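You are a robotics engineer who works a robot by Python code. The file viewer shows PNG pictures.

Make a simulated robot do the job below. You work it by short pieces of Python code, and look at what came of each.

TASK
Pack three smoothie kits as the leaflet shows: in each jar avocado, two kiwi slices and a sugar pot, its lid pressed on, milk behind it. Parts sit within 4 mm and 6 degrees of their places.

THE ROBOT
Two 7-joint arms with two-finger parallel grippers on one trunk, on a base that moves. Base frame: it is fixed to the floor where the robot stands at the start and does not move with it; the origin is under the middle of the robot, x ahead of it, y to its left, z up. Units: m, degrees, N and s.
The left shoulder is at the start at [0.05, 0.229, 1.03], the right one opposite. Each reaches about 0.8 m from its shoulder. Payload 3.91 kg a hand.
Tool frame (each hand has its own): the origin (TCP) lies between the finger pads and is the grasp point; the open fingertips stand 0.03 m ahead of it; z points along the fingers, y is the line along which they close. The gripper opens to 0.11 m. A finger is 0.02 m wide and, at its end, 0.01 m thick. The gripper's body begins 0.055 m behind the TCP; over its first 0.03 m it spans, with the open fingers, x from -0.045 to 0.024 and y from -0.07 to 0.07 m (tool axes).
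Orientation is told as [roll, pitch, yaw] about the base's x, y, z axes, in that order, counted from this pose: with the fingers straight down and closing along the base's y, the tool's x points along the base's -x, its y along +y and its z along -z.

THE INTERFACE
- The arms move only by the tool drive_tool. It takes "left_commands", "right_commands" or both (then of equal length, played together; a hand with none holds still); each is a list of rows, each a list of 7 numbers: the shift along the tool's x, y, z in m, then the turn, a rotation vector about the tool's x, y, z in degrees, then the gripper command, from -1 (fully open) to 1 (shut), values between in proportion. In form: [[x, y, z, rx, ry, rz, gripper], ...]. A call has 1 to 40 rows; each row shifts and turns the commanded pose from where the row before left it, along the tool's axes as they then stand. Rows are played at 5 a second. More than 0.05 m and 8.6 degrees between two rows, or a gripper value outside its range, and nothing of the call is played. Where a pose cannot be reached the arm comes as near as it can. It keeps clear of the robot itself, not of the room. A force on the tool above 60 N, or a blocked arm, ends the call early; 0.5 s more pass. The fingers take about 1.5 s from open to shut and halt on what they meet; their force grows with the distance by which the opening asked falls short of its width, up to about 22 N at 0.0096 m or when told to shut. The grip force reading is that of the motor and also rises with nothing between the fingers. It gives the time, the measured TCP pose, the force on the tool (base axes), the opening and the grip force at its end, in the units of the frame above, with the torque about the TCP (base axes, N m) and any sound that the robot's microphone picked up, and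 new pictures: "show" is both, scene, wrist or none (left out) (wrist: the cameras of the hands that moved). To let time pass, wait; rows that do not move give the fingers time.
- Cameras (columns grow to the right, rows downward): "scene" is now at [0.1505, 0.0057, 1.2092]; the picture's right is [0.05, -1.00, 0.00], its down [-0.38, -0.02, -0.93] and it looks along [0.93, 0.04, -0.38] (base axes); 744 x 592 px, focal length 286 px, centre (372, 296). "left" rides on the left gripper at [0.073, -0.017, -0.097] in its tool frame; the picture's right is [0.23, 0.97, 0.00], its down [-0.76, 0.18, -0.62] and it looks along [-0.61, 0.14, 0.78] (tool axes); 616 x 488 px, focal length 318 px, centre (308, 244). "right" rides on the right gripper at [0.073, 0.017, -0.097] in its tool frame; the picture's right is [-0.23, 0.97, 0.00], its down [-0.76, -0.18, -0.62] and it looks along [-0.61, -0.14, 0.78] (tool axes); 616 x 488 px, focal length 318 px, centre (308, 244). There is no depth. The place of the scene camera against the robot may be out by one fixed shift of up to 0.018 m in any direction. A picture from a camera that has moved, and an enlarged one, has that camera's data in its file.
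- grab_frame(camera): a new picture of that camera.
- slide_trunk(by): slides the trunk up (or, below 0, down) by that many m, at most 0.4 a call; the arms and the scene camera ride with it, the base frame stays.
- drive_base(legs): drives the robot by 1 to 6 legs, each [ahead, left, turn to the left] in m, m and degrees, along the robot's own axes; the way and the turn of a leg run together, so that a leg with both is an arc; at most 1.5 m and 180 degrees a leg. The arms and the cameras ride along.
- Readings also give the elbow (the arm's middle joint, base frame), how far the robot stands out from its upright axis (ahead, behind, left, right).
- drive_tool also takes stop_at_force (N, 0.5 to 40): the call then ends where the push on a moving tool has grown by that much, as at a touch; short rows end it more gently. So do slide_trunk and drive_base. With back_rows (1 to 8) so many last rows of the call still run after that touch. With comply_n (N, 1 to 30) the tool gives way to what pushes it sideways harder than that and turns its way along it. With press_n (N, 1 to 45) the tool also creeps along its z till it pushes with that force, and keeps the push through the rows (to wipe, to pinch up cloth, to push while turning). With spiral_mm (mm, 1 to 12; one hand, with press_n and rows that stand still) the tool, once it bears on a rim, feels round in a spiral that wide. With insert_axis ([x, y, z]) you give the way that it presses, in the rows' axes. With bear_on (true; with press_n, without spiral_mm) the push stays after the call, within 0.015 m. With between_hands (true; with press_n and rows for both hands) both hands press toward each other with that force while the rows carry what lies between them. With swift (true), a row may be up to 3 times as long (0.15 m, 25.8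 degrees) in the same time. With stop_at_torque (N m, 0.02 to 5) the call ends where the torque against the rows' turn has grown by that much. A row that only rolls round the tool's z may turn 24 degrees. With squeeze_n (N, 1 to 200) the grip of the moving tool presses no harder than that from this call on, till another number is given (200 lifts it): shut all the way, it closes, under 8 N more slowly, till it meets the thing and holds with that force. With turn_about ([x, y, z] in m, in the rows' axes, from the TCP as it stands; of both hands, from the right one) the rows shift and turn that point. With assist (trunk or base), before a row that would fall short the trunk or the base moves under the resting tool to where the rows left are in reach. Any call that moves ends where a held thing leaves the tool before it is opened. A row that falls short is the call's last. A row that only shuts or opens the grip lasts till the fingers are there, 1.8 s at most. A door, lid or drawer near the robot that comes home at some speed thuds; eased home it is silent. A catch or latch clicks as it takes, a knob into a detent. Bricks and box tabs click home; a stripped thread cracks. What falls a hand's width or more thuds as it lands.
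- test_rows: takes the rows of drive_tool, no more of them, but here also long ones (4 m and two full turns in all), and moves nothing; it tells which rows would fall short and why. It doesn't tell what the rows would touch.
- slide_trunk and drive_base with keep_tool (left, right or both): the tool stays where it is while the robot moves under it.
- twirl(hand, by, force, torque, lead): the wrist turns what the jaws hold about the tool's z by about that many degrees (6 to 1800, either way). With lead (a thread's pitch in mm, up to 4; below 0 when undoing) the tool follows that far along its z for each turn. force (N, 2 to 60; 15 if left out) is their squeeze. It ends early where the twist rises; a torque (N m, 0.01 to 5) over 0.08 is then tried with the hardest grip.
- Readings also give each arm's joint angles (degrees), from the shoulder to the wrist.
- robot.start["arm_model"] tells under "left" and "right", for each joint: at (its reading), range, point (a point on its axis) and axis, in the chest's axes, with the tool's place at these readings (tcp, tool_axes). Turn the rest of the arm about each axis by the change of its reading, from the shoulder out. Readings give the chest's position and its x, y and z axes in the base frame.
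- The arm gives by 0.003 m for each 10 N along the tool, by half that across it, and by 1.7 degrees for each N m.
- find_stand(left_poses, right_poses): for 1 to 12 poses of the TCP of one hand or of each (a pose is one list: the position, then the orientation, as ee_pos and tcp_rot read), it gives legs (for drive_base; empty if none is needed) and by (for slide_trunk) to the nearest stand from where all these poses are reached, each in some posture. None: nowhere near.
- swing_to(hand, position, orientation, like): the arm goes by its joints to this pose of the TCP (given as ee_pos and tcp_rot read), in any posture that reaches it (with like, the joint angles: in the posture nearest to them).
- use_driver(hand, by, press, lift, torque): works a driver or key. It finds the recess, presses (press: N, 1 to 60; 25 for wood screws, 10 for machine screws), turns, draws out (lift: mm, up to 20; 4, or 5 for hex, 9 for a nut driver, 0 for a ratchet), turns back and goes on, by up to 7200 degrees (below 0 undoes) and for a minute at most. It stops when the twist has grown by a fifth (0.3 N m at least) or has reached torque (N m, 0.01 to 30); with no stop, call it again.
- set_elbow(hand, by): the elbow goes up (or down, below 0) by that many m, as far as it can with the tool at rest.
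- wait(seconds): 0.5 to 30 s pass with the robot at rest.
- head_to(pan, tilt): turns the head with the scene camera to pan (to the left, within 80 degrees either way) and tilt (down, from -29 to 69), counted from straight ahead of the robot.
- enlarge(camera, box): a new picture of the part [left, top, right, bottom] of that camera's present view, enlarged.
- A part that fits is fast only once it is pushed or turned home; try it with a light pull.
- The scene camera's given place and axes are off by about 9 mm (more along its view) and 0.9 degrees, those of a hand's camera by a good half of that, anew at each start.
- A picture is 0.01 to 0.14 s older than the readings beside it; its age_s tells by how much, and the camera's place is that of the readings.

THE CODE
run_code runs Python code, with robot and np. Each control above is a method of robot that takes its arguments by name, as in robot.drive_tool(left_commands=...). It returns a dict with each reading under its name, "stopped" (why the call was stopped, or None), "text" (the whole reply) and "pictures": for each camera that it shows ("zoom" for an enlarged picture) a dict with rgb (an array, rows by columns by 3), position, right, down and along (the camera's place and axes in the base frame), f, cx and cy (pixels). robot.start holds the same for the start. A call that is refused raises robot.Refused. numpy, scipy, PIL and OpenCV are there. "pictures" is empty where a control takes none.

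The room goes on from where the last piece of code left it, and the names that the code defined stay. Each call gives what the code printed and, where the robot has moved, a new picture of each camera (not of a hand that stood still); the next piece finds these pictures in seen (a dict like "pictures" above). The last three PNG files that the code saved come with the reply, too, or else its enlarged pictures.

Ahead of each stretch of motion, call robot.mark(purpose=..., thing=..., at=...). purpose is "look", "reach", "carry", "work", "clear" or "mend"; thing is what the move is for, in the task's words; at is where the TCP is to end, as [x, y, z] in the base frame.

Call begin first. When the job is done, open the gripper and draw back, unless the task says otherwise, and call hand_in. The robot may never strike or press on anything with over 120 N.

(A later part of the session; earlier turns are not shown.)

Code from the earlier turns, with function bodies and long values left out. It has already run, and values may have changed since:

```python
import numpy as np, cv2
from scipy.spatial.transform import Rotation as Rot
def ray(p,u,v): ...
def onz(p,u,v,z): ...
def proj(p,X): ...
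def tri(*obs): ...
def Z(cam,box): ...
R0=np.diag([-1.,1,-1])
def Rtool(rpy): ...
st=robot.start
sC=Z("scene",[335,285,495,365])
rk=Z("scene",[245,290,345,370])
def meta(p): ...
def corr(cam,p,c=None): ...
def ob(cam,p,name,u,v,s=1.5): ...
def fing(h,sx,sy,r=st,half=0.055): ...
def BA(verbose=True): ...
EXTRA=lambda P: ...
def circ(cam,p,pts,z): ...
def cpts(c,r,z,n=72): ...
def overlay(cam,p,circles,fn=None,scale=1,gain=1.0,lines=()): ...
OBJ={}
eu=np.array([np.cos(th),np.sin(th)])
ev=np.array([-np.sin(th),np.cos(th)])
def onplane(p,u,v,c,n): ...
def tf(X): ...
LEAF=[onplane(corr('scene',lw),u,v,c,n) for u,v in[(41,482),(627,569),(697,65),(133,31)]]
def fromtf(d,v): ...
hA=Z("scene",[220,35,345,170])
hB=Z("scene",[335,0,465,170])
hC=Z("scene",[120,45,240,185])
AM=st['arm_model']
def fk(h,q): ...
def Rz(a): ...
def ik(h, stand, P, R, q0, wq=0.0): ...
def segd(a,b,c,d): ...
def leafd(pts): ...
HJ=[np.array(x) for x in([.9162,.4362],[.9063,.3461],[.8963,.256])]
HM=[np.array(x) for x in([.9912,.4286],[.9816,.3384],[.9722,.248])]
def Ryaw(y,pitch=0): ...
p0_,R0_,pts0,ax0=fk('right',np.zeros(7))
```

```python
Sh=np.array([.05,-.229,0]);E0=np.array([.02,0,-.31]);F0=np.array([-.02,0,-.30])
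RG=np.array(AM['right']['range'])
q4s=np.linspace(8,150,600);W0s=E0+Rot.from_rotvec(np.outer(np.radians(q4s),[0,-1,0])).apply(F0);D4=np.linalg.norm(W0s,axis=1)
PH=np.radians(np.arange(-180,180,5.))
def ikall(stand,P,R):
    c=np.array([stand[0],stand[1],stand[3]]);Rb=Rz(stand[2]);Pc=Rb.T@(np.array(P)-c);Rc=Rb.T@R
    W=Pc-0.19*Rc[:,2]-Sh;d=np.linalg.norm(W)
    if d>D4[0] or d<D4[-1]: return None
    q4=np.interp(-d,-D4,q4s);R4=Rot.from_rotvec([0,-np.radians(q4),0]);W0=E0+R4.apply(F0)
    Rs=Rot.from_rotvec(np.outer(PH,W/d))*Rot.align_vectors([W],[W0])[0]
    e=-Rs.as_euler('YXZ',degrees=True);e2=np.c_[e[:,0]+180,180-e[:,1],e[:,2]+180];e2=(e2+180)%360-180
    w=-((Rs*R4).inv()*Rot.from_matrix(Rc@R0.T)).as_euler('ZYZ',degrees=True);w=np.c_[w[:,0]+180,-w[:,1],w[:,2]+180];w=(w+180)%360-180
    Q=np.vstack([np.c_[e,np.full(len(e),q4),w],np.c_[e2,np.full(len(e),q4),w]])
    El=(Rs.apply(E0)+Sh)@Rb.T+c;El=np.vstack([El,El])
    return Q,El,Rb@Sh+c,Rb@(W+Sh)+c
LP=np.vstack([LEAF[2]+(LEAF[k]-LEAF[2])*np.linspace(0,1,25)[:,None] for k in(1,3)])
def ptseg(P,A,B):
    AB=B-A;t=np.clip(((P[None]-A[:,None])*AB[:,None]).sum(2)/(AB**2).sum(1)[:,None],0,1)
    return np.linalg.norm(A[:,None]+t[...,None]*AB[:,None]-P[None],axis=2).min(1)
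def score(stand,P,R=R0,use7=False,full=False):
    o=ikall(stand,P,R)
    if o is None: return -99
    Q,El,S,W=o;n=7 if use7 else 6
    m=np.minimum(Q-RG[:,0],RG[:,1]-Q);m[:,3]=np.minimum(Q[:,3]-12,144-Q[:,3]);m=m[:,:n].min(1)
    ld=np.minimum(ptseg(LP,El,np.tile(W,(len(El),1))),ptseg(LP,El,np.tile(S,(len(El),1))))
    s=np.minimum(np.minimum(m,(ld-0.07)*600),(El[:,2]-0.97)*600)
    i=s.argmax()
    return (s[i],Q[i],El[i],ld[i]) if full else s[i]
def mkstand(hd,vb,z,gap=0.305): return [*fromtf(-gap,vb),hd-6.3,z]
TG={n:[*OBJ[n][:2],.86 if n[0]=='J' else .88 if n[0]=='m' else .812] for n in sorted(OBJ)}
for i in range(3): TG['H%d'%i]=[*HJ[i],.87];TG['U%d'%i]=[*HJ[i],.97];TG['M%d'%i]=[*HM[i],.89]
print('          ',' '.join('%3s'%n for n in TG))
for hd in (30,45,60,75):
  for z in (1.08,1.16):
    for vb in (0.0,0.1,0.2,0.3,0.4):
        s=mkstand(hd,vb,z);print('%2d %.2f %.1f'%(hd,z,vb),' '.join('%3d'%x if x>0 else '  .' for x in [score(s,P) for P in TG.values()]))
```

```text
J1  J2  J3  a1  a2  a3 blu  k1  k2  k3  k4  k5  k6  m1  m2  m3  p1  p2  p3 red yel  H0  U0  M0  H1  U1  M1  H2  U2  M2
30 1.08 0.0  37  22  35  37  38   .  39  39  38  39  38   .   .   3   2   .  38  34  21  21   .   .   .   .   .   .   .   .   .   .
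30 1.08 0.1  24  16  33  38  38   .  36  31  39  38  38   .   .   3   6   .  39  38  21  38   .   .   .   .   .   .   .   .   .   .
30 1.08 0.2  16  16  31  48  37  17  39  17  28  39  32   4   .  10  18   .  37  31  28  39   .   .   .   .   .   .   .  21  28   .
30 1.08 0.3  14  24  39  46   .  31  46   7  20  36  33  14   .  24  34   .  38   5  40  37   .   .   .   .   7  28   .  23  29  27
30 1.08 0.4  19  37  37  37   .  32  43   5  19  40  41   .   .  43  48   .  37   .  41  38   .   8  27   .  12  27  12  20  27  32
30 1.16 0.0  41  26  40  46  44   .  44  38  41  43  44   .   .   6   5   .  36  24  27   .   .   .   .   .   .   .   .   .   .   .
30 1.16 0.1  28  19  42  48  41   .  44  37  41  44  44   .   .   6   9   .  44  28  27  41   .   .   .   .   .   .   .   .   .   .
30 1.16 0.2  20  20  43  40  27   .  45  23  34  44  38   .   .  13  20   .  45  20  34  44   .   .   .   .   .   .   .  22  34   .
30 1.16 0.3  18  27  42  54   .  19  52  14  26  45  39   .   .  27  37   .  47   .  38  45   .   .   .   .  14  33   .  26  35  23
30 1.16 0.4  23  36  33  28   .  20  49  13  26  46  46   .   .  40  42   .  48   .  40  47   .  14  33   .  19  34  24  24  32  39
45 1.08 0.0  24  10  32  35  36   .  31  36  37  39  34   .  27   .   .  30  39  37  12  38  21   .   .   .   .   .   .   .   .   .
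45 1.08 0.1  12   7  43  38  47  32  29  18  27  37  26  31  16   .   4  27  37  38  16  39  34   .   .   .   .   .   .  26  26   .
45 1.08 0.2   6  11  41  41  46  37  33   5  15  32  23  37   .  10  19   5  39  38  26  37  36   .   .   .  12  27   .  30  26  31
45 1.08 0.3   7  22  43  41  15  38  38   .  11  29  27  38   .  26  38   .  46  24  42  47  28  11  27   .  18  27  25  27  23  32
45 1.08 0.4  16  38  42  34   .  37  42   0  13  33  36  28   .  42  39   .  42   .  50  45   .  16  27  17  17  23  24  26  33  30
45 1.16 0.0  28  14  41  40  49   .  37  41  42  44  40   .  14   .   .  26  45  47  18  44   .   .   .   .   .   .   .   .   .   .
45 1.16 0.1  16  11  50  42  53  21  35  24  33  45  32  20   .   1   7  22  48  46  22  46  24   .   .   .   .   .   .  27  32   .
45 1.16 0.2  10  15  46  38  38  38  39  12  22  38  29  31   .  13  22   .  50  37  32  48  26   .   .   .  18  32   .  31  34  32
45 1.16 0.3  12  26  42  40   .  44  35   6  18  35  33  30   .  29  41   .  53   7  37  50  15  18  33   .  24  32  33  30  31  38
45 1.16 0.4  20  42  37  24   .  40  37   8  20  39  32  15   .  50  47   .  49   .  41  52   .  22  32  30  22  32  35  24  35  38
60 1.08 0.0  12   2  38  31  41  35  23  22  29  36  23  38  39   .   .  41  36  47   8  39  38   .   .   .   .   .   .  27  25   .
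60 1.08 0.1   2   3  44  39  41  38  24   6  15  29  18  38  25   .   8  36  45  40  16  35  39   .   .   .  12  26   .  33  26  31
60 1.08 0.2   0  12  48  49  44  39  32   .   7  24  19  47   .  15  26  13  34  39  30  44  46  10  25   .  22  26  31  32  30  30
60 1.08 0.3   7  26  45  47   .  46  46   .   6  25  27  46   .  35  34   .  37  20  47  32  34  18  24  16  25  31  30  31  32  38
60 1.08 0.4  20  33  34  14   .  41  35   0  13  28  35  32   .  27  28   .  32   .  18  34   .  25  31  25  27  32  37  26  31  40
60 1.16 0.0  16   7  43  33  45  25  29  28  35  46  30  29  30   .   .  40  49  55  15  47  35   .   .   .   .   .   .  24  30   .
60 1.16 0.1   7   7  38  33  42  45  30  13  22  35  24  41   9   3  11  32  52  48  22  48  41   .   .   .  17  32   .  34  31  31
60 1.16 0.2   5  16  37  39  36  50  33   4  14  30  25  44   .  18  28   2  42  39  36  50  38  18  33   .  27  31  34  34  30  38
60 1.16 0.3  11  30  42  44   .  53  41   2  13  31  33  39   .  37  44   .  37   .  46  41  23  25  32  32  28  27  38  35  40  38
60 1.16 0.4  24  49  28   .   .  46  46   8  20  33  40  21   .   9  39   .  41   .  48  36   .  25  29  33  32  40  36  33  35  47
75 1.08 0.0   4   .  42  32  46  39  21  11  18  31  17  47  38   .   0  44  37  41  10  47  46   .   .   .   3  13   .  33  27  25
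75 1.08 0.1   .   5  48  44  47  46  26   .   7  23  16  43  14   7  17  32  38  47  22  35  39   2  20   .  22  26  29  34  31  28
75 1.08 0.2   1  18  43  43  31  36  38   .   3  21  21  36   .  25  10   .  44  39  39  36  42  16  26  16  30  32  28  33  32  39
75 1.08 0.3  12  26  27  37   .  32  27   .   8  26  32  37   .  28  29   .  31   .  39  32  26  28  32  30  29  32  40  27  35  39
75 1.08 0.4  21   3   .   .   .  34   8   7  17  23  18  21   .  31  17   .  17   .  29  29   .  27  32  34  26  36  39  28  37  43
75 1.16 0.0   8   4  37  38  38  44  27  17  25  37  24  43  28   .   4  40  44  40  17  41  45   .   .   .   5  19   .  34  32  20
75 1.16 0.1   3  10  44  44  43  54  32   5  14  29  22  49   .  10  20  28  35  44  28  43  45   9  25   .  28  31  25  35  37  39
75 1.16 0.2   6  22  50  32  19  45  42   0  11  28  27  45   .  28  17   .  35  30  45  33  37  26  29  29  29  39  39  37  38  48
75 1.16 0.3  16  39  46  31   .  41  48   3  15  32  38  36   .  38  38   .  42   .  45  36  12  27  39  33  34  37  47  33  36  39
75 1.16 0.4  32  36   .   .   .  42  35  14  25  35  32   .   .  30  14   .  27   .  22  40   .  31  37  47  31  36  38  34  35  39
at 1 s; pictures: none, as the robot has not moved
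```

```python
print('                ',' '.join('%3s'%n for n in TG))
for hd,vb,z,gap in [(60,.22,1.14,.305),(60,.24,1.14,.305),(60,.24,1.18,.305),(60,.24,1.22,.305),(60,.24,1.28,.305),(66,.2,1.14,.305),(66,.22,1.14,.305),(66,.22,1.18,.305),(66,.22,1.28,.305),(54,.26,1.16,.305),(54,.26,1.28,.305),(60,.24,1.16,.38),(60,.16,1.16,.42),(60,.08,1.12,.305),(60,.06,1.12,.305),(60,.24,1.06,.305)]:
    s=mkstand(hd,vb,z,gap);print('%2d %.2f %.2f %.2f'%(hd,z,vb,gap),' '.join('%3d'%x if x>0 else '  .' for x in [score(s,P) for P in TG.values()]))
s=mkstand(60,.24,1.17);print(s)
for n,P in TG.items():
    o=score(s,P,Ryaw(0),full=True)
    if o!=-99: print(n,round(o[0]),o[1].round(0),tf(o[2]).round(2),round(o[3],3))
```

```text
J1  J2  J3  a1  a2  a3 blu  k1  k2  k3  k4  k5  k6  m1  m2  m3  p1  p2  p3 red yel  H0  U0  M0  H1  U1  M1  H2  U2  M2
60 1.14 0.22 0.30   4  17  40  43  33  49  36   0  11  28  25  46   .  20  31   .  38  38  37  46  39  20  30   .  27  30  36  33  31  36
60 1.14 0.24 0.30   5  19  42  43  26  47  38   .  11  28  26  46   .  24  36   .  37  33  41  44  37  22  30  14  28  30  37  32  35  37
60 1.18 0.24 0.30   9  22  36  43  17  51  35   5  15  32  30  40   .  26  38   .  42  26  40  48  30  24  34   7  30  33  41  34  33  41
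60 1.22 0.24 0.30  13  26  40  44   .  45  40  11  21  37  35  33   .  30  41   .  48  15  41  54  21  25  37   .  32  36  39  34  35  46
60 1.28 0.24 0.30  21  34  50  41   .  32  51  21  31  30  44  14   .  37  46   .  57   .  35  63   .  25  41   .  33  41  29  36  43  47
66 1.14 0.20 0.30   3  16  46  46  35  53  38   .  10  26  24  49   .  20  32   .  33  40  37  40  41  21  30   7  28  28  36  33  38  36
66 1.14 0.22 0.30   4  19  47  44  28  51  40   .   9  26  25  48   .  24  36   .  32  35  41  38  39  23  30  21  28  28  36  35  38  36
66 1.18 0.22 0.30   8  22  41  41  20  54  37   4  14  30  29  43   .  26  38   .  38  28  44  43  33  26  34  16  31  33  40  34  41  41
66 1.28 0.22 0.30  21  33  47  42   .  35  46  17  21  45  43  19   .  37  18   .  40   .  37  39   .  27  42   .  34  44  33  37  44  50
54 1.16 0.26 0.30   8  22  38  38  18  50  31   3  14  31  29  39   .  26  37   .  45  26  41  52  29  20  33   .  28  31  39  32  30  38
54 1.28 0.26 0.30  23  35  51  39   .  27  51  23  32  48  46   0   .  37  42   .  55   .  47  62   .  22  41   .  31  42  23  35  43  44
60 1.16 0.24 0.38  21  34  42  43   .  12  35  14  27  45  33   .   .  35  46   .  50   .  43  55   .   .  18   .  14  31   .  23  29  28
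60 1.16 0.16 0.42  28  34  38  44   .   .  39  26  39  52  44   .   .  29  38   .  38   .  35  42   .   .   .   .   .   .   .  13  33   .
60 1.12 0.08 0.30   6   4  42  36  37  42  26  12  20  34  21  43  24   .   6  37  50  45  17  43  45   .   .   .   9  24   .  33  29  26
60 1.12 0.06 0.30   7   3  41  36  38  43  26  15  23  36  22  43  28   .   3  39  51  46  15  42  44   .   .   .   .   9   .  32  29  16
60 1.06 0.24 0.30   2  17  46  47  34  45  36   .   5  23  21  46   .  22  34   .  36  40  36  38  43  13  25   3  20  22  29  31  31  26
[np.float64(0.2644795947469703), np.float64(0.21225935758833325), 53.7, 1.17]
J1 8 [124.  33. 123. 136. 108.  35.  64.] [0.18 0.26 1.3 ] 0.197
J2 22 [115.  50. 107. 122.  96.  51.  62.] [0.22 0.19 1.24] 0.239
J3 39 [131.  61. 108.  79.  49.  45. 115.] [0.21 0.12 1.25] 0.277
a1 43 [-22. 104. -96.  76.  47.  40. 102.] [0.19 0.03 1.22] 0.305
a2 20 [-18.  89. -89.  32.  21.  58. 132.] [0.18 0.01 1.14] 0.299
a3 53 [  46.   86.  -76.   65.  -79.   61. -150.] [0.2  0.04 1.14] 0.251
blu 35 [129.  61. 112. 100.  72.  33.  88.] [0.22 0.12 1.25] 0.273
k1 4 [ 153.   69.  142.  140. -140.   37.  -52.] [0.2  0.07 1.25] 0.141
k2 15 [ -49.   40.   35.  129. -129.   92. -122.] [ 0.02 -0.08  1.01] 0.14
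k3 31 [ -13.  114.  -50.  113.  -84.   23. -117.] [0.19 0.06 1.28] 0.18
k4 29 [   5.  117.  -82.  115.  -76.   13. -137.] [0.16 0.02 1.29] 0.271
k5 42 [  54.   87.  -92.   54.  -67.   59. -166.] [0.2  0.04 1.15] 0.282
m1 26 [105.  65. 101. 118.  96.  66.  50.] [0.22 0.12 1.2 ] 0.25
m2 38 [ 99.  73. 102. 106.  93.  69.  54.] [0.22 0.08 1.18] 0.267
p1 41 [  33.  106.  -87.   86.  -64.   40. -158.] [ 0.16 -0.01  1.23] 0.306
p2 29 [ -35.   61.   54.   41. -117.   82.  165.] [ 0.13 -0.03  1.05] 0.311
p3 44 [123.  71. 102. 100.  85.  45.  66.] [0.21 0.08 1.21] 0.278
red 48 [  61.   99.  -98.   92.  -86.   53. -135.] [ 0.17 -0.01  1.18] 0.226
yel 33 [ 36.  88. -82.  45. -55.  59. 180.] [0.2  0.03 1.15] 0.286
H0 24 [  93.   43. -121.   58.  -72.   67. -115.] [0.21 0.28 1.17] 0.11
U0 34 [ 100.   47. -111.   63.  -78.   81. -113.] [0.22 0.25 1.2 ] 0.165
M0 10 [  89.   30. -134.   22.  -48.   74. -140.] [0.18 0.34 1.15] 0.107
H1 30 [  94.   61. -116.   79.  -83.   68. -111.] [0.23 0.18 1.17] 0.12
U1 32 [ 106.   64. -115.   82.  -82.   81. -110.] [0.23 0.16 1.2 ] 0.172
M1 40 [  87.   57. -105.   56.  -81.   75. -128.] [0.23 0.21 1.16] 0.143
H2 34 [  87.   79. -106.   92.  -91.   71. -113.] [0.22 0.09 1.16] 0.126
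U2 34 [ -32.  110.   16.   95.  -74.   71. -115.] [0.21 0.09 1.25] 0.182
M2 41 [  87.   73. -104.   71.  -85.   74. -128.] [0.22 0.12 1.16] 0.176
at 1 s; pictures: none, as the robot has not moved
```

```python
def score(stand,P,R=R0,use7=False,full=False):
    o=ikall(stand,P,R)
    if o is None: return -99
    Q,El,S,W=o;n=7 if use7 else 6
    m=np.minimum(Q-RG[:,0],RG[:,1]-Q);m[:,3]=np.minimum(Q[:,3]-12,144-Q[:,3]);m[:,2]=np.minimum(m[:,2],-Q[:,2]-20);m[:,0]=np.minimum(m[:,0],Q[:,0]-10);m[:,4]=np.minimum(m[:,4],-Q[:,4]);m=m[:,:n].min(1)
    ld=np.minimum(ptseg(LP,El,np.tile(W,(len(El),1))),ptseg(LP,El,np.tile(S,(len(El),1))))
    s=np.minimum(np.minimum(m,(ld-0.07)*600),(El[:,2]-0.97)*600)
    i=s.argmax()
    return (s[i],Q[i],El[i],ld[i]) if full else s[i]
print('                 ',' '.join('%3s'%n for n in TG))
for hd,vb,z,gap in [(hd,vb,z,.305) for hd in(40,50,60) for vb in(.1,.2,.28,.36) for z in(1.1,1.18,1.26)]+[(40,.2,1.16,.42),(30,.1,1.16,.40),(30,.2,1.16,.4),(20,.1,1.16,.35),(0,.1,1.16,.35),(0,.2,1.16,.35)]:
    s=mkstand(hd,vb,z,gap);print('%2d %.2f %.2f %.2f'%(hd,z,vb,gap),' '.join('%3d'%x if x>0 else '  .' for x in [score(s,P) for P in TG.values()]))
```

```text
J1  J2  J3  a1  a2  a3 blu  k1  k2  k3  k4  k5  k6  m1  m2  m3  p1  p2  p3 red yel  H0  U0  M0  H1  U1  M1  H2  U2  M2
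40 1.10 0.10 0.30  16  10  33  42  41  17  32  23  32  41  30  18   .   .   4  19  40  41  18  40  23   .   .   .   .   .   .  21  23   .
40 1.18 0.10 0.30  21  15  46  41  47   .  32  31  39  45  37   .   .   4   9   9  48  39  25  46   .   .   .   .   .   .   .  15  25   .
40 1.26 0.10 0.30  30  24  49  32  32   .  38  41  42  49  43   .   .  13  18   .  48  20  11  40   .   .   .   .   .   .   .   .  18   .
40 1.10 0.20 0.30   9  13  38  36  43  38  35  10  20  37  27  31   .   3   1   .  41  40  23  39  28   .   .   .   6  27   .  28  29  23
40 1.18 0.20 0.30   .  18   4  45  33  27  38  18  28  43  34  17   .  14  15   .  50  30  34  48  11   .   .   .  11  29   .  29  34  15
40 1.26 0.20 0.30  24  27  40   6   7   .  17  29  39  46  38   .   .  22  29   .  47   .  25  48   .   .   .   .   .  23   .  30  41   .
40 1.10 0.28 0.30   9  16  39  35  21  40  34   3   .  33  29  32   .   2   5   .  41  25  21  40  23   2  22   .  17  28  14  28  29  34
40 1.18 0.28 0.30  14  25  51  42   .  34  41  12  23  40  36  19   .  15  17   .  48   5  32  49   .   6  24   .  22  35   9  30  34  39
40 1.26 0.28 0.30  24  33  28  27   .  11   3  24  34  41  26   .   .  28  28   .  44   .  31  46   .   .  17   .  25  40   .  31  41  28
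40 1.10 0.36 0.30  13  12  40  38   .  40  31   1  15  34  32  27   .   6  11   .  40   .  23  26   .  14  30   7  18  29  25  25  25  34
40 1.18 0.36 0.30  19  24  42  29   .  35  40  10  22  18  41  10   .  17  20   .  47   .  33  43   .  20  35   .  24  34  34  28  33  39
40 1.26 0.36 0.30  28  33  33   8   .  12  32  23  30  31  32   .   .  25  17   .  41   .  12  42   .  22  40   .  28  41  26  30  42  42
50 1.10 0.10 0.30   .   5  42  29  46  39  28  15  24  37  24  37  19   .   .  30  41  17  16  40  39   .   .   .   .   .   .  29  29   .
50 1.18 0.10 0.30  14  11  49  39  47  28  35  23  31  44  31  26   .   3   9  25  47  43  24  48  28   .   .   .   .   .   .  30  34   .
50 1.26 0.10 0.30  24  21   1  36  36   .  13  34  42  46  40   .   .  12  18   2  44  31  33  48   .   .   .   .   .   .   .  28  39   .
50 1.10 0.20 0.30   4   9  35  25  44  41  26   3  13  30  22  40   .   .   0  11  43  45  14  41  39   .   1   .  18  29  11  31  27  33
50 1.18 0.20 0.30  10  16  41  36  21  42  36  11  21  37  30  34   .  11  13   .   1  34  27  49  28   .   7   .  23  34   .  33  34  39
50 1.26 0.20 0.30  20  25  33  28  13  24  30  24  32  38   0  10   .  23  21   .  40  14  25  44   .   .   .   .  25  39   .  34  40  28
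50 1.10 0.28 0.30   6   5  31  27  21  41  22   .  10  28  25  40   .   1   4   .  43  29  16  45  32  15  29   .  21  27  30  30  23  33
50 1.18 0.28 0.30  11  19  39  29   .  45  33   7  18  35  33  32   .  14  14   .  37  13  26  29  19  21  34   .  27  35  37  32  31  41
50 1.26 0.28 0.30  21  30  33  13   .  29  28  20  13  29  27   6   .  16  10   .  40   .   8  42   .  22  39   .  30  39  25  34  39  45
50 1.10 0.36 0.30   6   7  32  29   .  39  23   .  11  31  20  35   .   5   8   .  38   .  18  43  15  19  27  21  18  26  30  24  17  31
50 1.18 0.36 0.30  18  18  39  22   .  44  33   8  19  38  32  23   .  13  13   .  39   .  15  44   .  26  34  32  26  32  39  28  30  41
50 1.26 0.36 0.30  27  25  17  11   .  27  12  19  26  37  30   .   .   9   8   .  18   .   9  40   .  28  40  22  31  39  43  32  39  50
60 1.10 0.10 0.30   3   4  28  19  34  40  23   7  16  30  19  40  22   .   .  35  47  42  11  41  41   .   .   .  13  26   .  33  28  33
60 1.18 0.10 0.30   9   9  35  30  35  42  33  16  24  37  27  39   .   5  10  30  41  38  25  48  38   .   .   .  18  34   .  34  33  29
60 1.26 0.10 0.30  19  19  40  24  18  25  25  27  35  38   .  19   .  14  11  14  43  29  23  44  18   .   .   .   3  29   .  34  41  13
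60 1.10 0.20 0.30   1   1  22  20  36  41  17   .   8  25  20   0   .   .   .  12  36  40  12  46  44  12  27   .  23  27  33  33  24  32
60 1.18 0.20 0.30   7  16  31  23  24  44  29   6  16  32  28  42   .   8   7   .  44  26  19  47  35  19  33   .  28  33  32  34  33  40
60 1.26 0.20 0.30  17  25  32  10   7  36  23  19  11  32  30  24   .   7   4   .   5   8   4  41  12  13  33   .  31  41  19  36  41  44
60 1.10 0.28 0.30   2   3  23  21  12  45  17   .   7  25  15  45   .   .   0   .  30  26  12  36  35  20  28  19  22  24  31  23  14  31
60 1.18 0.28 0.30  11  16  32  16   .  27  28   4  15  32  28  21   .   6   5   .  38   7  10  43  23  27  33  29  29  32  40  32  27  40
60 1.26 0.28 0.30  21  14  18  12   .  37   9   1  27  27  24  18   .   2   0   .  25   .   4   4   .  28  41  13  33  41  42  36  41  51
60 1.10 0.36 0.30   1   4  26  18   .  44  18   .  11  19  15  38   .   1   2   .  28   .  10  29  15  18  24  19  14  14  30  25  24  30
60 1.18 0.36 0.30  15  13  24  17   .  43  15   7  19  30  26  16   .   3   2   .  33   .   7  38   .  27  32  39  26  27  40  30  36  33
60 1.26 0.36 0.30  24   7  20   .   .  32   9   3  22  32  13   .   .   0   0   .  13   .   4  31   .  30  40  40  33  40  51   .  42  48
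40 1.16 0.20 0.42  37  41  19  38   .   .  43  36  42  46  48   .   .  28  25   .  12   .  43  15   .   .   .   .   .   .   .   .   .   .
30 1.16 0.10 0.40  40  41  23  47   .   .  46  42  42  39  44   .   .  25  28   .   .   .  49   .   .   .   .   .   .   .   .   .   .   .
30 1.16 0.20 0.40  40  30  17  39   .   .  47  40  42  44  45   .   .  31  36   .   .   .   .   .   .   .   .   .   .   .   .   .   .   .
20 1.16 0.10 0.35  40  37  34  46   .   .  44  42  42  40  44   .   .  21  10   .   .   .  44   .   .   .   .   .   .   .   .   .   .   .
 0 1.16 0.10 0.35  31  40   .  23   .   .  35  16  11   .  26   .   .  38  38   .   .   .  44   .   .   .   .   .   .   .   .   .   .   .
 0 1.16 0.20 0.35  41  41   .  11   .   .  38  34  31  14  41   .   .  40  40   .   .   .  44   .   .   .   .   .   .   .   .   .   .   .
at 1 s; pictures: none, as the robot has not moved
```

```python
robot.mark(purpose="reach",thing="jar",at=[0.3776,-0.1756,1.284])
r=robot.slide_trunk(by=0.16);print(r['text'])
H2=robot.grab_frame(camera="scene")['pictures']['scene']
RH2=robot.grab_frame(camera="right")['pictures']['right'];LH2=robot.grab_frame(camera="left")['pictures']['left']
```

```text
time_s: 4.0
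left_ee_pos: [0.5307, 0.1934, 1.2225]
left_tcp_rot: [-0.1, -0.1, 0.1]
left_wrist_force: [-0.7, 0.1, -0.9]
left_torque: [0.01, -0.01, -0.02]
left_grip_width: 0.1101
left_finger_force: 0.0
left_joint angles: [113.5, 29.2, -87.4, 67.3, -75.9, 110.6, -138.8]
left_elbow: [0.308, 0.3625, 1.3046]
right_ee_pos: [0.3779, -0.1777, 1.283]
right_tcp_rot: [0.0, 0.0, -0.1]
right_wrist_force: [0.2, 0.2, -0.5]
right_torque: [-0.01, -0.03, 0.03]
right_grip_width: 0.1102
right_finger_force: 0.0
right_joint angles: [125.0, 40.0, -82.2, 96.5, -57.2, 115.1, -114.0]
right_elbow: [0.249, -0.4127, 1.3348]
trunk travel left (down, up): [-0.41, 0.093]
robot x, y, heading: [-0.0001, -0.0049, 0.1]
stands out: [0.578, 0.295, 0.427, 0.478]
chest position: [-0.0007, 0.0002, 1.1896]
chest axes: [[1.0, 0.0, -0.0001], [0.0, 1.0, 0.0], [0.0001, 0.0, 1.0]]
head pan, tilt: [-10.0, 62.0]
at 4 s; pictures: scene, right, left
```

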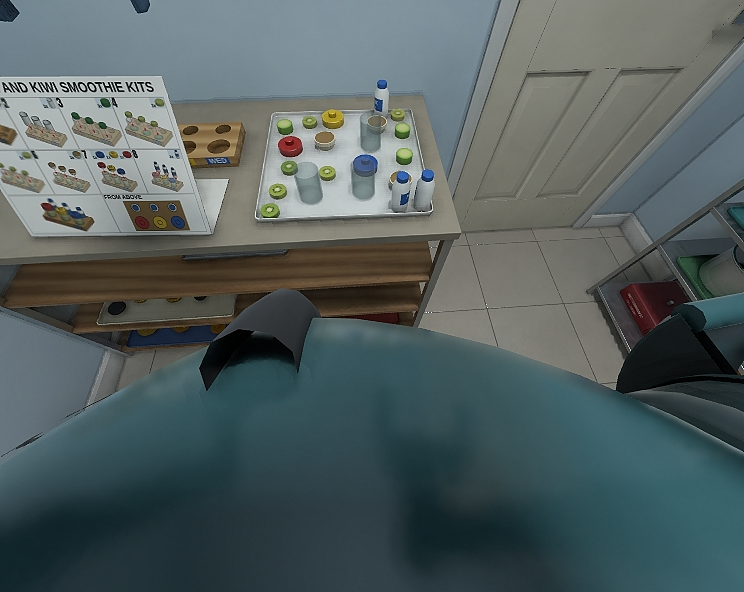

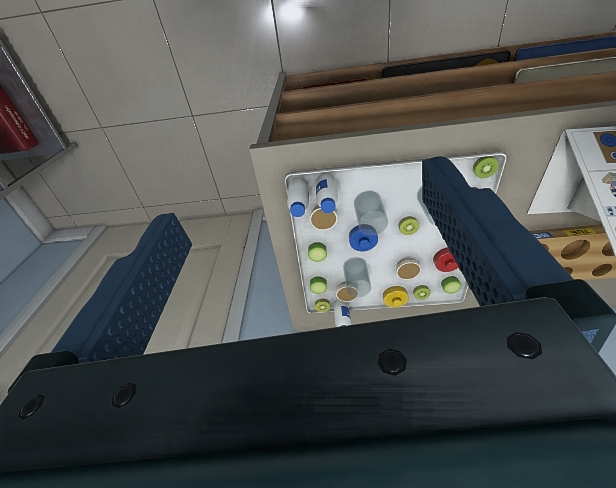

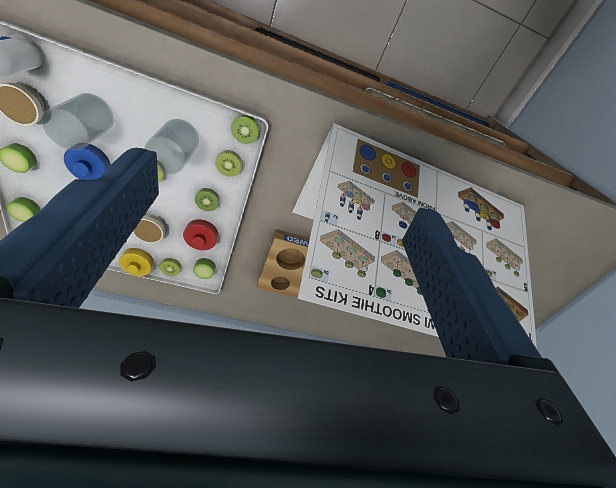

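```python
r2A=Z("right",[280,165,400,260]); r2B=Z("right",[300,245,470,320]); r2C=Z("right",[470,140,616,290])
```

```text
at 4 s; pictures: 094_zoom.png, 095_zoom.png, 096_zoom.png
```

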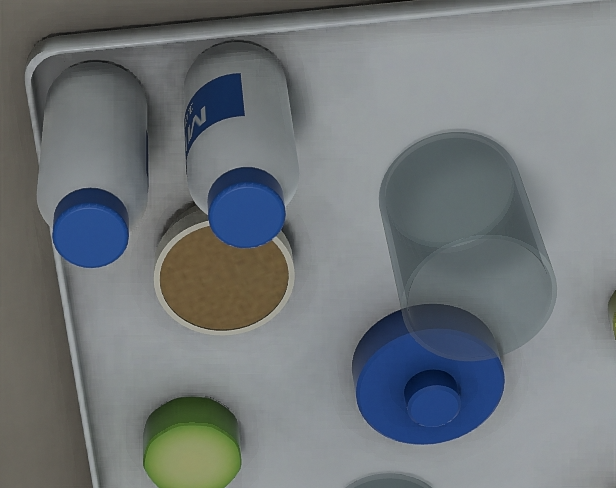

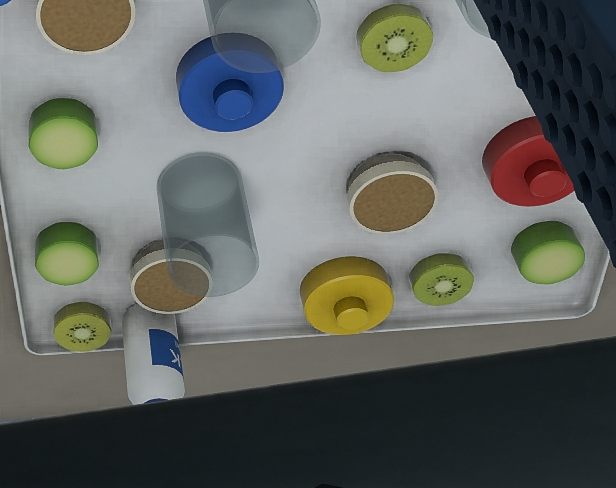

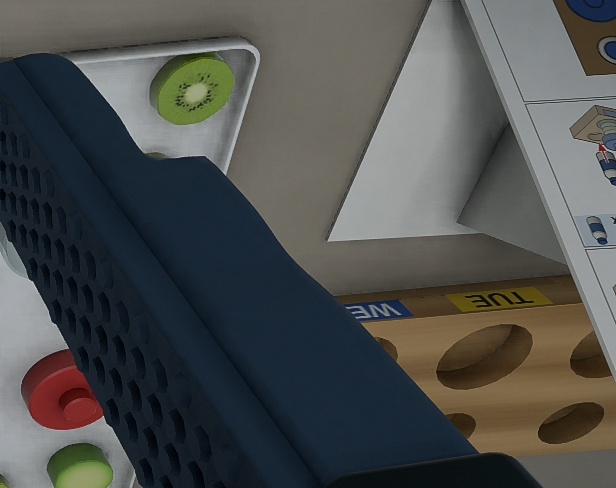

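```python
l2A=Z("left",[110,100,320,300]); l2B=Z("left",[0,30,200,230]); s2L=Z("scene",[0,75,180,200])
```

```text
at 4 s; pictures: 097_zoom.png, 098_zoom.png, 099_zoom.png
```

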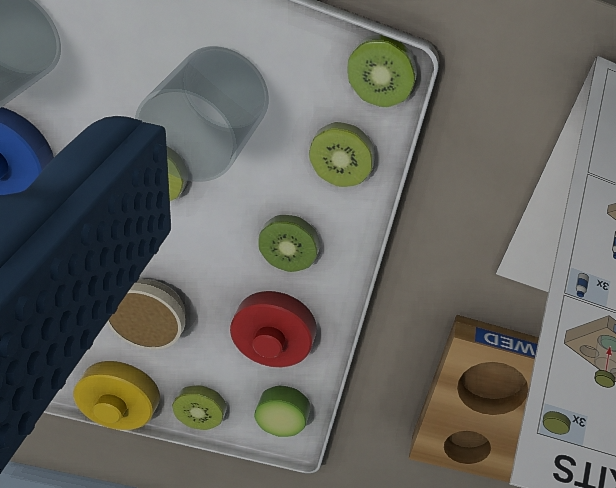

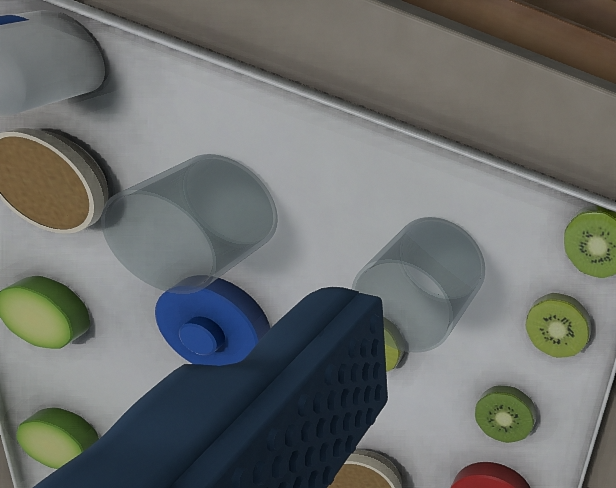

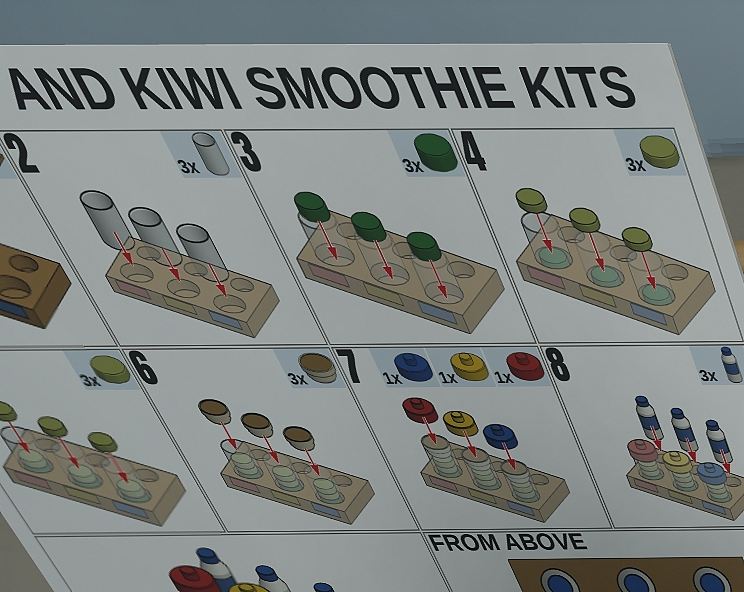

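```python
s2A=Z("scene",[250,105,375,225]); s2B=Z("scene",[340,75,450,220]); s2C=Z("scene",[170,110,260,190])
```

```text
at 4 s; pictures: 100_zoom.png, 101_zoom.png, 102_zoom.png
```

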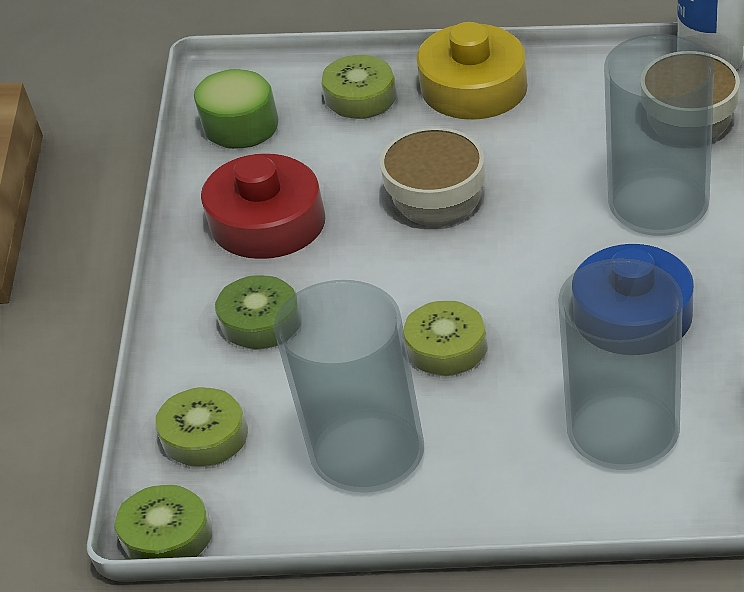

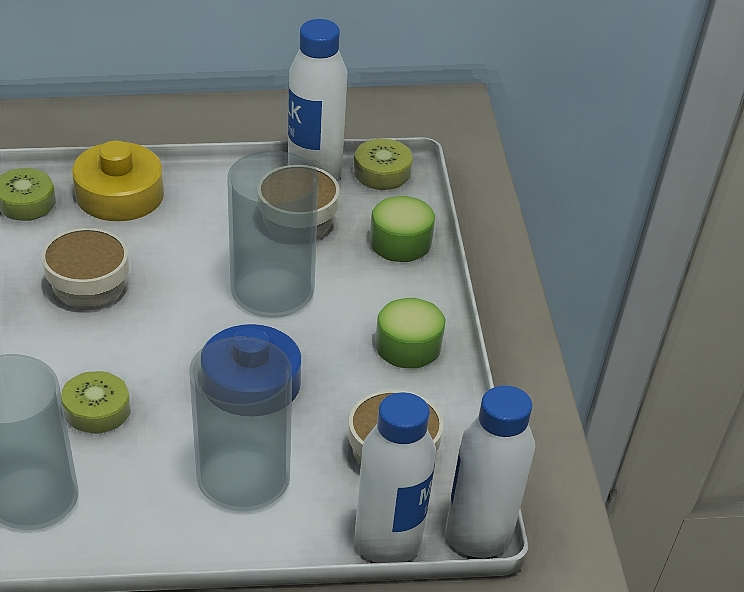

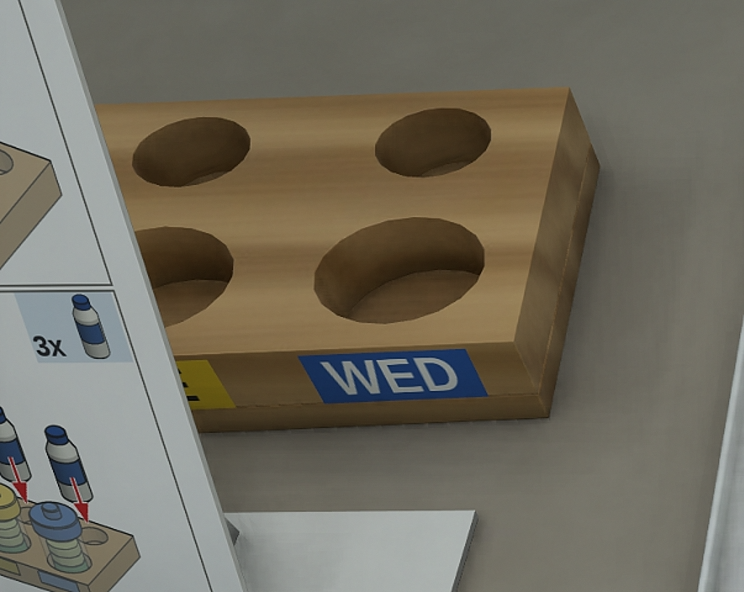

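```python
for n,l in dict(
 k1=[('right',r2C,196,94),('left',l2A,380,75),('scene',s2A,160,516)],
 k2=[('left',l2A,340,159),('scene',s2A,198,416)],
 k3=[('left',l2A,287,247),('scene',s2A,256,301)],
 k4=[('right',r2B,397,44),('scene',s2A,443,327)],
 k5=[('right',r2B,444,285),('left',l2A,197,412),('scene',s2A,357,75),('scene',sC,209,264)],
 k6=[('right',r2B,82,333),('scene',s2B,383,156),('scene',sC,595,275)],
 a1=[('right',r2B,63,141),('scene',s2B,411,318),('left',l2B,35,317)],
 a2=[('right',r2B,67,262),('scene',s2B,403,214),('scene',sC,623,326)],
 a3=[('right',r2B,552,260),('left',l2A,280,418),('scene',s2A,233,93),('scene',sC,104,262)],
 redk=[('left',l2A,267,346),('scene',s2A,255,170),('right',r2C,82,411)],
 bluk=[('right',r2A,434,405),('left',l2B,197,338),('scene',s2A,632,263)],
 yelk=[('right',r2B,352,320),('left',l2A,107,412),('scene',s2A,469,34)],
 m1=[('right',r2A,247,216),('scene',s2B,404,410)],
 m2=[('right',r2A,91,235),('scene',s2B,506,403)],
 m3=[('scene',s2B,320,28),('scene',sC,532,158),('scene',hB,319,20)],
 p1=[('right',r2B,393,201),('scene',s2A,432,160),('scene',sC,264,325)],
 p2=[('right',r2B,172,285),('scene',s2B,299,187),('scene',sC,503,292)],
 p3=[('right',r2A,224,275),('left',l2B,41,181)],
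 leafb=[('right',r2C,328,241),('left',l2A,496,274),('scene',s2C,476,511)],
 rackFRb=[('left',l2A,456,317),('scene',s2C,550,417)],
 rackFRt=[('left',l2A,451,335),('scene',s2C,515,342)],
 rackBRt=[('left',l2A,409,456),('scene',s2C,569,88),('scene',rk,571,171)],
 wedBR=[('scene',s2C,488,396),('left',l2A,477,329)],
 wedBL=[('scene',s2C,324,403),('right',r2C,400,300)],
 ).items():
    for c,p,u,v in l: ob(c,p,n,u,v,2)
EXTRA=lambda P:[(P[k][2]-P['k2'][2])/.0007 for k in('k1','k3','k4','k5','k6')]+[(P[a][2]-P[b][2])/.0007 for a,b in(('m1','m2'),('m3','m2'),('redk','bluk'),('yelk','bluk'),('a1','a2'),('a3','a2'),('p1','p2'),('p3','p2'),('rackFRt','rackBRt'))]
PT=BA()
zr_=PT['rackFRt'][2]
print('WED',circ('scene',s2C,[(314,283),(485,257),(420,217),(380,323),(345,237),(455,302)],zr_))
print('WED',circ('left',l2A,[(458,385),(495,362),(492,415),(468,370),(520,405)],zr_))
print('TUE',circ('right',r2C,[(436,371),(533,340),(505,323),(463,389),(465,336),(505,376)],zr_))
print('mMON',circ('right',r2C,[(538,432),(604,413),(585,402),(557,444)],zr_))
print('mWED',circ('scene',s2C,[(375,150),(491,135),(447,108),(418,177)],zr_))
print('mTUE',circ('scene',s2C,[(133,158),(250,145),(207,117),(176,186)],zr_))
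for z in(.85,.855):
  print(z,'J2top',circ('right',r2A,[(408,300),(557,290),(490,236),(476,361),(430,256),(535,338)],z),circ('left',l2B,[(104,225),(216,260),(140,192),(185,294),(200,224),(125,268)],z))
  print(z,'J1top',circ('scene',s2A,[(276,322),(400,320),(338,281),(335,363),(295,293),(383,348)],z))
print('J2bot',circ('right',r2A,[(379,200),(455,129),(405,146),(500,141)],.776),circ('left',l2B,[(212,154),(278,212),(255,170),(268,238)],.776))
print('J1bot',circ('left',l2A,[(218,46),(269,98),(252,60),(185,58),(262,122)],.776),circ('scene',s2A,[(424,448),(365,492),(318,473),(405,480)],.776))
print('J3bot',circ('right',r2B,[(157,188),(200,152),(172,162),(232,162)],.776),circ('scene',s2A,[(608,198),(709,200),(658,232),(625,223),(692,224)],.776))
```

```text
scene [ 1.7888 -1.8948 -7.7366] [-0.7107  0.6797  0.3571] [ 4.2349 -3.1047 11.4342]
left [ 7.0454 -0.3492  8.058 ] [0.2267 0.6161 0.2408] [ 0. -0. -0.]
right [ 3.8429 -2.9334  3.1473] [-0.1754  0.3252 -0.002 ] [-0. -0. -0.]
a1 [ 0.7926 -0.2423  0.7957]
a2 [ 0.9051 -0.2639  0.7958]
a3 [0.9834 0.0775 0.7958]
bluk [ 0.7776 -0.1296  0.8062]
k1 [0.6569 0.1307 0.7875]
k2 [0.7231 0.1094 0.7876]
k3 [0.8063 0.0754 0.7877]
k4 [ 0.7679 -0.0235  0.7876]
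k5 [1.0014 0.0031 0.7876]
k6 [ 0.992  -0.2697  0.7875]
leafb [0.8018 0.2392 0.7734]
m1 [ 0.6195 -0.1879  0.8727]
m2 [ 0.6149 -0.2446  0.8727]
m3 [ 1.0018 -0.2189  0.8726]
p1 [ 0.8937 -0.033   0.799 ]
p2 [ 0.9433 -0.1942  0.799 ]
p3 [ 0.6923 -0.2083  0.7988]
rackBRt [0.9997 0.1976 0.804 ]
rackFRb [0.8535 0.2158 0.7698]
rackFRt [0.8492 0.2141 0.804 ]
redk [0.8928 0.067  0.8061]
wedBL [0.8575 0.2915 0.7826]
wedBR [0.8545 0.2335 0.7804]
yelk [ 1.0011 -0.0683  0.806 ]
WED (array([0.8984, 0.2572]), np.float64(0.0612), array([ 0.    ,  0.0001, -0.0003, -0.0003,  0.0003,  0.0002]))
WED (array([0.9005, 0.2575]), np.float64(0.0605), array([ 0.    ,  0.0004,  0.0003, -0.0004, -0.0003]))
TUE (array([0.9079, 0.348 ]), np.float64(0.0616), array([ 0.0002,  0.    ,  0.0001, -0.0001, -0.0003, -0.    ]))
mMON (array([0.9945, 0.431 ]), np.float64(0.0437), array([-0.0001, -0.0001,  0.0001,  0.0001]))
mWED (array([0.9739, 0.2488]), np.float64(0.0433), array([ 0.0001,  0.0001, -0.0001, -0.0001]))
mTUE (array([0.9842, 0.3396]), np.float64(0.043), array([ 0.0001,  0.0001, -0.0001, -0.0001]))
0.85 J2top (array([ 0.692 , -0.1081]), np.float64(0.0593), array([-0.0009, -0.0005, -0.    ,  0.0002,  0.0008,  0.0003])) (array([ 0.6924, -0.112 ]), np.float64(0.0601), array([-0.0005, -0.0003, -0.0002, -0.0004,  0.0006,  0.0007]))
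0.85 J1top (array([0.7032, 0.0264]), np.float64(0.0589), array([ 0.0001,  0.0003, -0.0008, -0.0006,  0.0007,  0.0003]))
0.855 J2top (array([ 0.6883, -0.1086]), np.float64(0.0588), array([-0.0009, -0.0005, -0.    ,  0.0002,  0.0008,  0.0003])) (array([ 0.6899, -0.1088]), np.float64(0.0595), array([-0.0005, -0.0003, -0.0002, -0.0004,  0.0006,  0.0007]))
0.855 J1top (array([0.6968, 0.0259]), np.float64(0.0582), array([ 0.0001,  0.0003, -0.0008, -0.0006,  0.0007,  0.0003]))
J2bot (array([ 0.687 , -0.1091]), np.float64(0.0599), array([-0.0001, -0.0003,  0.0003,  0.0001])) (array([ 0.6866, -0.1071]), np.float64(0.0563), array([-0.0001, -0.0004,  0.0003,  0.0002]))
J1bot (array([0.6971, 0.0257]), np.float64(0.0611), array([-0.0005, -0.0006,  0.0007,  0.0001,  0.0003])) (array([0.6954, 0.0258]), np.float64(0.0583), array([-0.0001, -0.0001,  0.    ,  0.0002]))
J3bot (array([ 0.8682, -0.1612]), np.float64(0.0588), array([ 0.0001,  0.0003, -0.0003, -0.0001])) (array([ 0.8699, -0.1614]), np.float64(0.0597), array([ 0.0001, -0.0001,  0.0001, -0.0002,  0.0001]))
at 4 s; pictures: none, as the robot has not moved
```

```python
q=corr('scene',H2)
for uv in((128,354),(112,380)): print('wall foot',tf(onz(q,*uv,0)))
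q=corr('left',LH2)
for uv in((500,118),(585,20)): print('wall foot',tf(onz(q,*uv,0)))
for n in OBJ:
    k={'red':'redk','blu':'bluk','yel':'yelk'}.get(n,n)
    if k in PT: OBJ[n]=PT[k].copy()
OBJ['J1']=np.array([.6967,.0258,.855]);OBJ['J2']=np.array([.688,-.1085,.855]);OBJ['J3']=np.array([.869,-.1613,.855])
HJ=[np.array(x) for x in([.9185,.4385],[.9085,.348],[.8985,.2572])];HM=[np.array(x) for x in([.9943,.4305],[.9842,.3396],[.9739,.2488])]
wall=min(tf(onz(corr('scene',H2),112,380,0))[1],tf(onz(q,585,20,0))[1])
if wall>0.97:
    robot.mark(purpose="reach",thing="jar",at=[0.55,0.35,1.283])
    r=robot.drive_base(legs=[[0.235,0.1,48.6]]);print(r['text'])
```

```text
wall foot [0.0215 1.0889 0.    ]
wall foot [-0.0947  1.1228  0.    ]
wall foot [0.0029 1.1088 0.    ]
wall foot [-0.3583  1.1583  0.    ]
time_s: 6.7
left_ee_pos: [0.3603, 0.7104, 1.223]
left_tcp_rot: [-0.1, -0.1, 50.0]
left_wrist_force: [-0.1, -0.7, 0.6]
left_torque: [-0.01, -0.01, -0.02]
left_grip_width: 0.1101
left_finger_force: 0.0
left_joint angles: [113.5, 29.2, -87.4, 67.3, -75.8, 110.6, -138.8]
left_elbow: [0.0884, 0.6457, 1.303]
right_ee_pos: [0.5438, 0.3544, 1.284]
right_tcp_rot: [0.0, -0.1, 49.9]
right_wrist_force: [0.3, -0.4, 1.4]
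right_torque: [0.0, 0.05, 0.0]
right_grip_width: 0.1102
right_finger_force: 0.0
right_joint angles: [125.0, 39.9, -82.1, 96.4, -57.1, 115.2, -114.1]
right_elbow: [0.6472, 0.1076, 1.3374]
trunk travel left (down, up): [-0.41, 0.093]
robot x, y, heading: [0.1652, 0.1792, 50.1]
stands out: [0.577, 0.295, 0.426, 0.478]
chest position: [0.1662, 0.1792, 1.1904]
chest axes: [[0.6442, 0.7649, 0.0004], [-0.7649, 0.6442, 0.0002], [-0.0001, -0.0004, 1.0]]
head pan, tilt: [-10.0, 62.0]
at 7 s; pictures: scene, right, left
```

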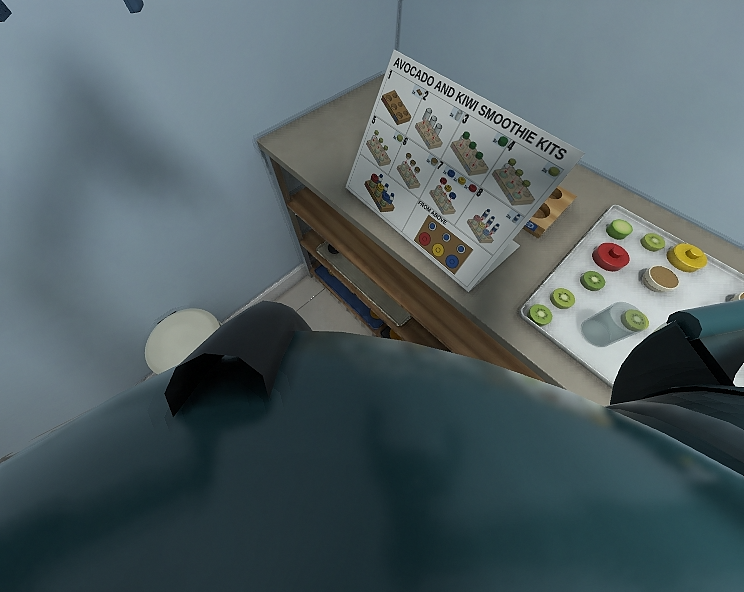

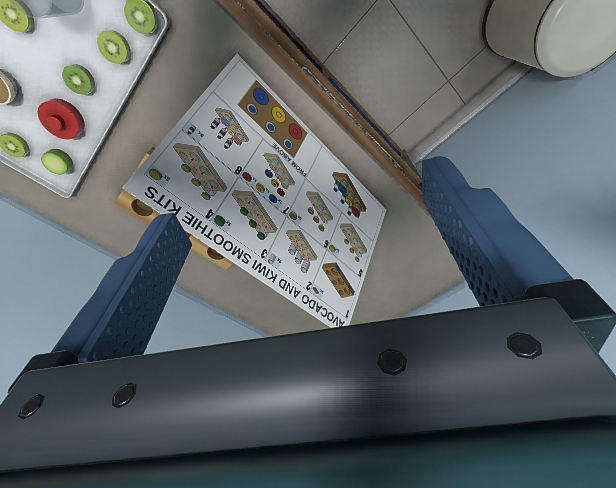

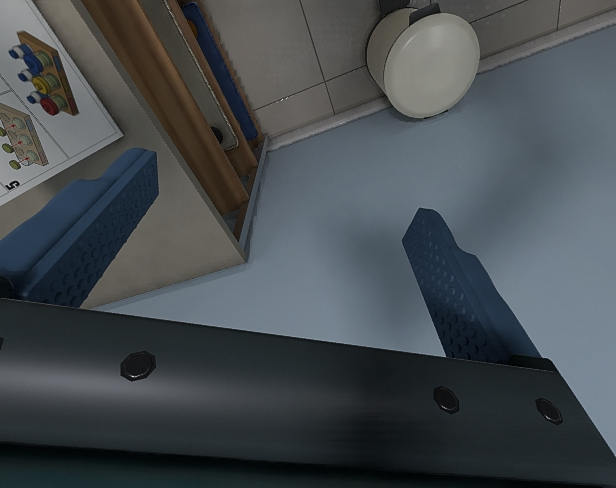

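```python
from scipy.spatial.transform import Slerp
LAST=r
def pose(r=None):
    r=r or LAST;return np.array(r['right_ee_pos']),Rtool(r['right_tcp_rot'])
def gcmd(w): return float(np.clip(1-2*w/0.11,-1,1))
GR=[-1.0]
def plan(wps,v=0.04,w=7.5,blend=0.05,grip=None,start=None,ease=0.3,gspan=(0.0,0.8),nmin=2):
    """wps: list of (pos,R or None). Smooth rows through rounded corners; grip = final gripper value, changed on the way."""
    P0,Rs=start or pose();Ps=[P0]+[np.array(p,float) for p,_ in wps];Rl=[Rs]
    for _,R in wps: Rl.append(Rl[-1] if R is None else R)
    n=len(Ps)-1;T=np.linspace(0,n,n*100+1);X=np.array([np.interp(T,range(n+1),np.array(Ps)[:,k]) for k in range(3)]).T
    for i in range(1,n):
        la_,lb_=np.linalg.norm(Ps[i]-Ps[i-1]),np.linalg.norm(Ps[i+1]-Ps[i])
        if min(la_,lb_)<1e-4: continue
        a=min(blend/la_,0.5 if i>1 else 0.8);b=min(blend/lb_,0.5 if i<n-1 else 0.8)
        A=Ps[i]+(Ps[i-1]-Ps[i])*a;B=Ps[i]+(Ps[i+1]-Ps[i])*b
        m=(T>=i-a)&(T<=i+b);t=np.interp(T[m],[i-a,i,i+b],[0,.5,1])[:,None];X[m]=(1-t)**2*A+2*t*(1-t)*Ps[i]+t*t*B
    RR=Slerp(range(n+1),Rot.from_matrix(np.array(Rl)))(T)
    c=np.maximum(np.linalg.norm(np.diff(X,axis=0),axis=1)/v,np.degrees((RR[:-1].inv()*RR[1:]).magnitude())/w)+1e-9
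    C=np.r_[0,np.cumsum(c)];N=max(nmin,int(np.ceil(C[-1]+(2 if C[-1]>2 else 1)*(ease>0))))
    while True:
        k=np.arange(N)+.5;sp=np.minimum(1,np.minimum(k,N-k)/2.0) if ease>0 else np.ones(N);sp=sp/sp.sum()*C[-1]
        if sp.max()<=1.05:break
        N+=1
    tt=np.interp(np.cumsum(sp),C,T);Xs=np.array([np.interp(tt,T,X[:,j]) for j in range(3)]).T;Xs[-1]=Ps[-1]
    Rr=Slerp(range(n+1),Rot.from_matrix(np.array(Rl)))(np.clip(tt,0,n)).as_matrix()
    rows=[];p,R=P0,Rs;g0=GR[0];g1=g0 if grip is None else grip
    for i in range(N):
        f=np.clip(((i+1)/N-gspan[0])/(gspan[1]-gspan[0]),0,1)
        rows.append([*map(float,R.T@(Xs[i]-p)),*map(float,np.degrees(Rot.from_matrix(R.T@Rr[i]).as_rotvec())),float(g0+(g1-g0)*f)]);p,R=Xs[i],Rr[i]
    return rows
def stand_now(r=None):
    r=r or LAST;c=r['chest position'];a=r['chest axes'][0];return [c[0],c[1],np.degrees(np.arctan2(a[1],a[0])),c[2]]
def rep(r):
    P,R=pose(r);q=r['right_joint angles'];s=stand_now(r)
    W=P-0.19*R[:,2];El=np.array(r['right_elbow']);S=Rz(s[2])@Sh+[s[0],s[1],s[3]]
    ld=min(ptseg(LP,El[None],W[None])[0],ptseg(LP,El[None],S[None])[0])
    print('t',r['time_s'],'stop',r['stopped'],'pos',P,'rot',r['right_tcp_rot'],'F',r['right_wrist_force'],'T',r['right_torque'],'w',r['right_grip_width'],r['right_finger_force'],'\n  q',q,'elb',tf(El).round(3),'leaf',round(ld,3),'chest',np.round(s,4))
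    for k in r:
        if k not in st and k not in('text',): print('  *',k,':',r[k])
def run(rows,**kw):
    global LAST
    r=robot.drive_tool(right_commands=rows,**kw);LAST=r;GR[0]=rows[-1][6];rep(r);return r
def ok(rows):
    t=robot.test_rows(right_commands=rows)['text'];good='fall short' not in t
    if not good: print('TEST:',t)
    return good
YW=-96.3
rows=plan([([.66,.10,1.06],Ryaw(-60)),([*OBJ['J1'][:2],.94],Ryaw(YW))],grip=gcmd(.088),blend=.1)
print(len(rows),robot.test_rows(right_commands=rows)['text'])
print(score(stand_now(),[*OBJ['J1'][:2],.855],Ryaw(YW),full=True))
p=Z("right",[0,0,240,200])
overlay('right',p,[(OBJ[n][:2],.0225,OBJ[n][2]) for n in('k1','k2','k3','k4','k5','a3')]+[(OBJ['red'][:2],.012,.806)],'o.png',scale=1.5)
```

```text
22 every row is in reach
(np.float64(27.954789039439234), array([ 44.7023, 107.2339, -85.8315, 116.0452, -96.5062,  49.0932, -22.0558]), array([ 0.5722, -0.163 ,  1.2432]), np.float64(0.22791607533265806))
at 7 s; pictures: scene, o.png
```

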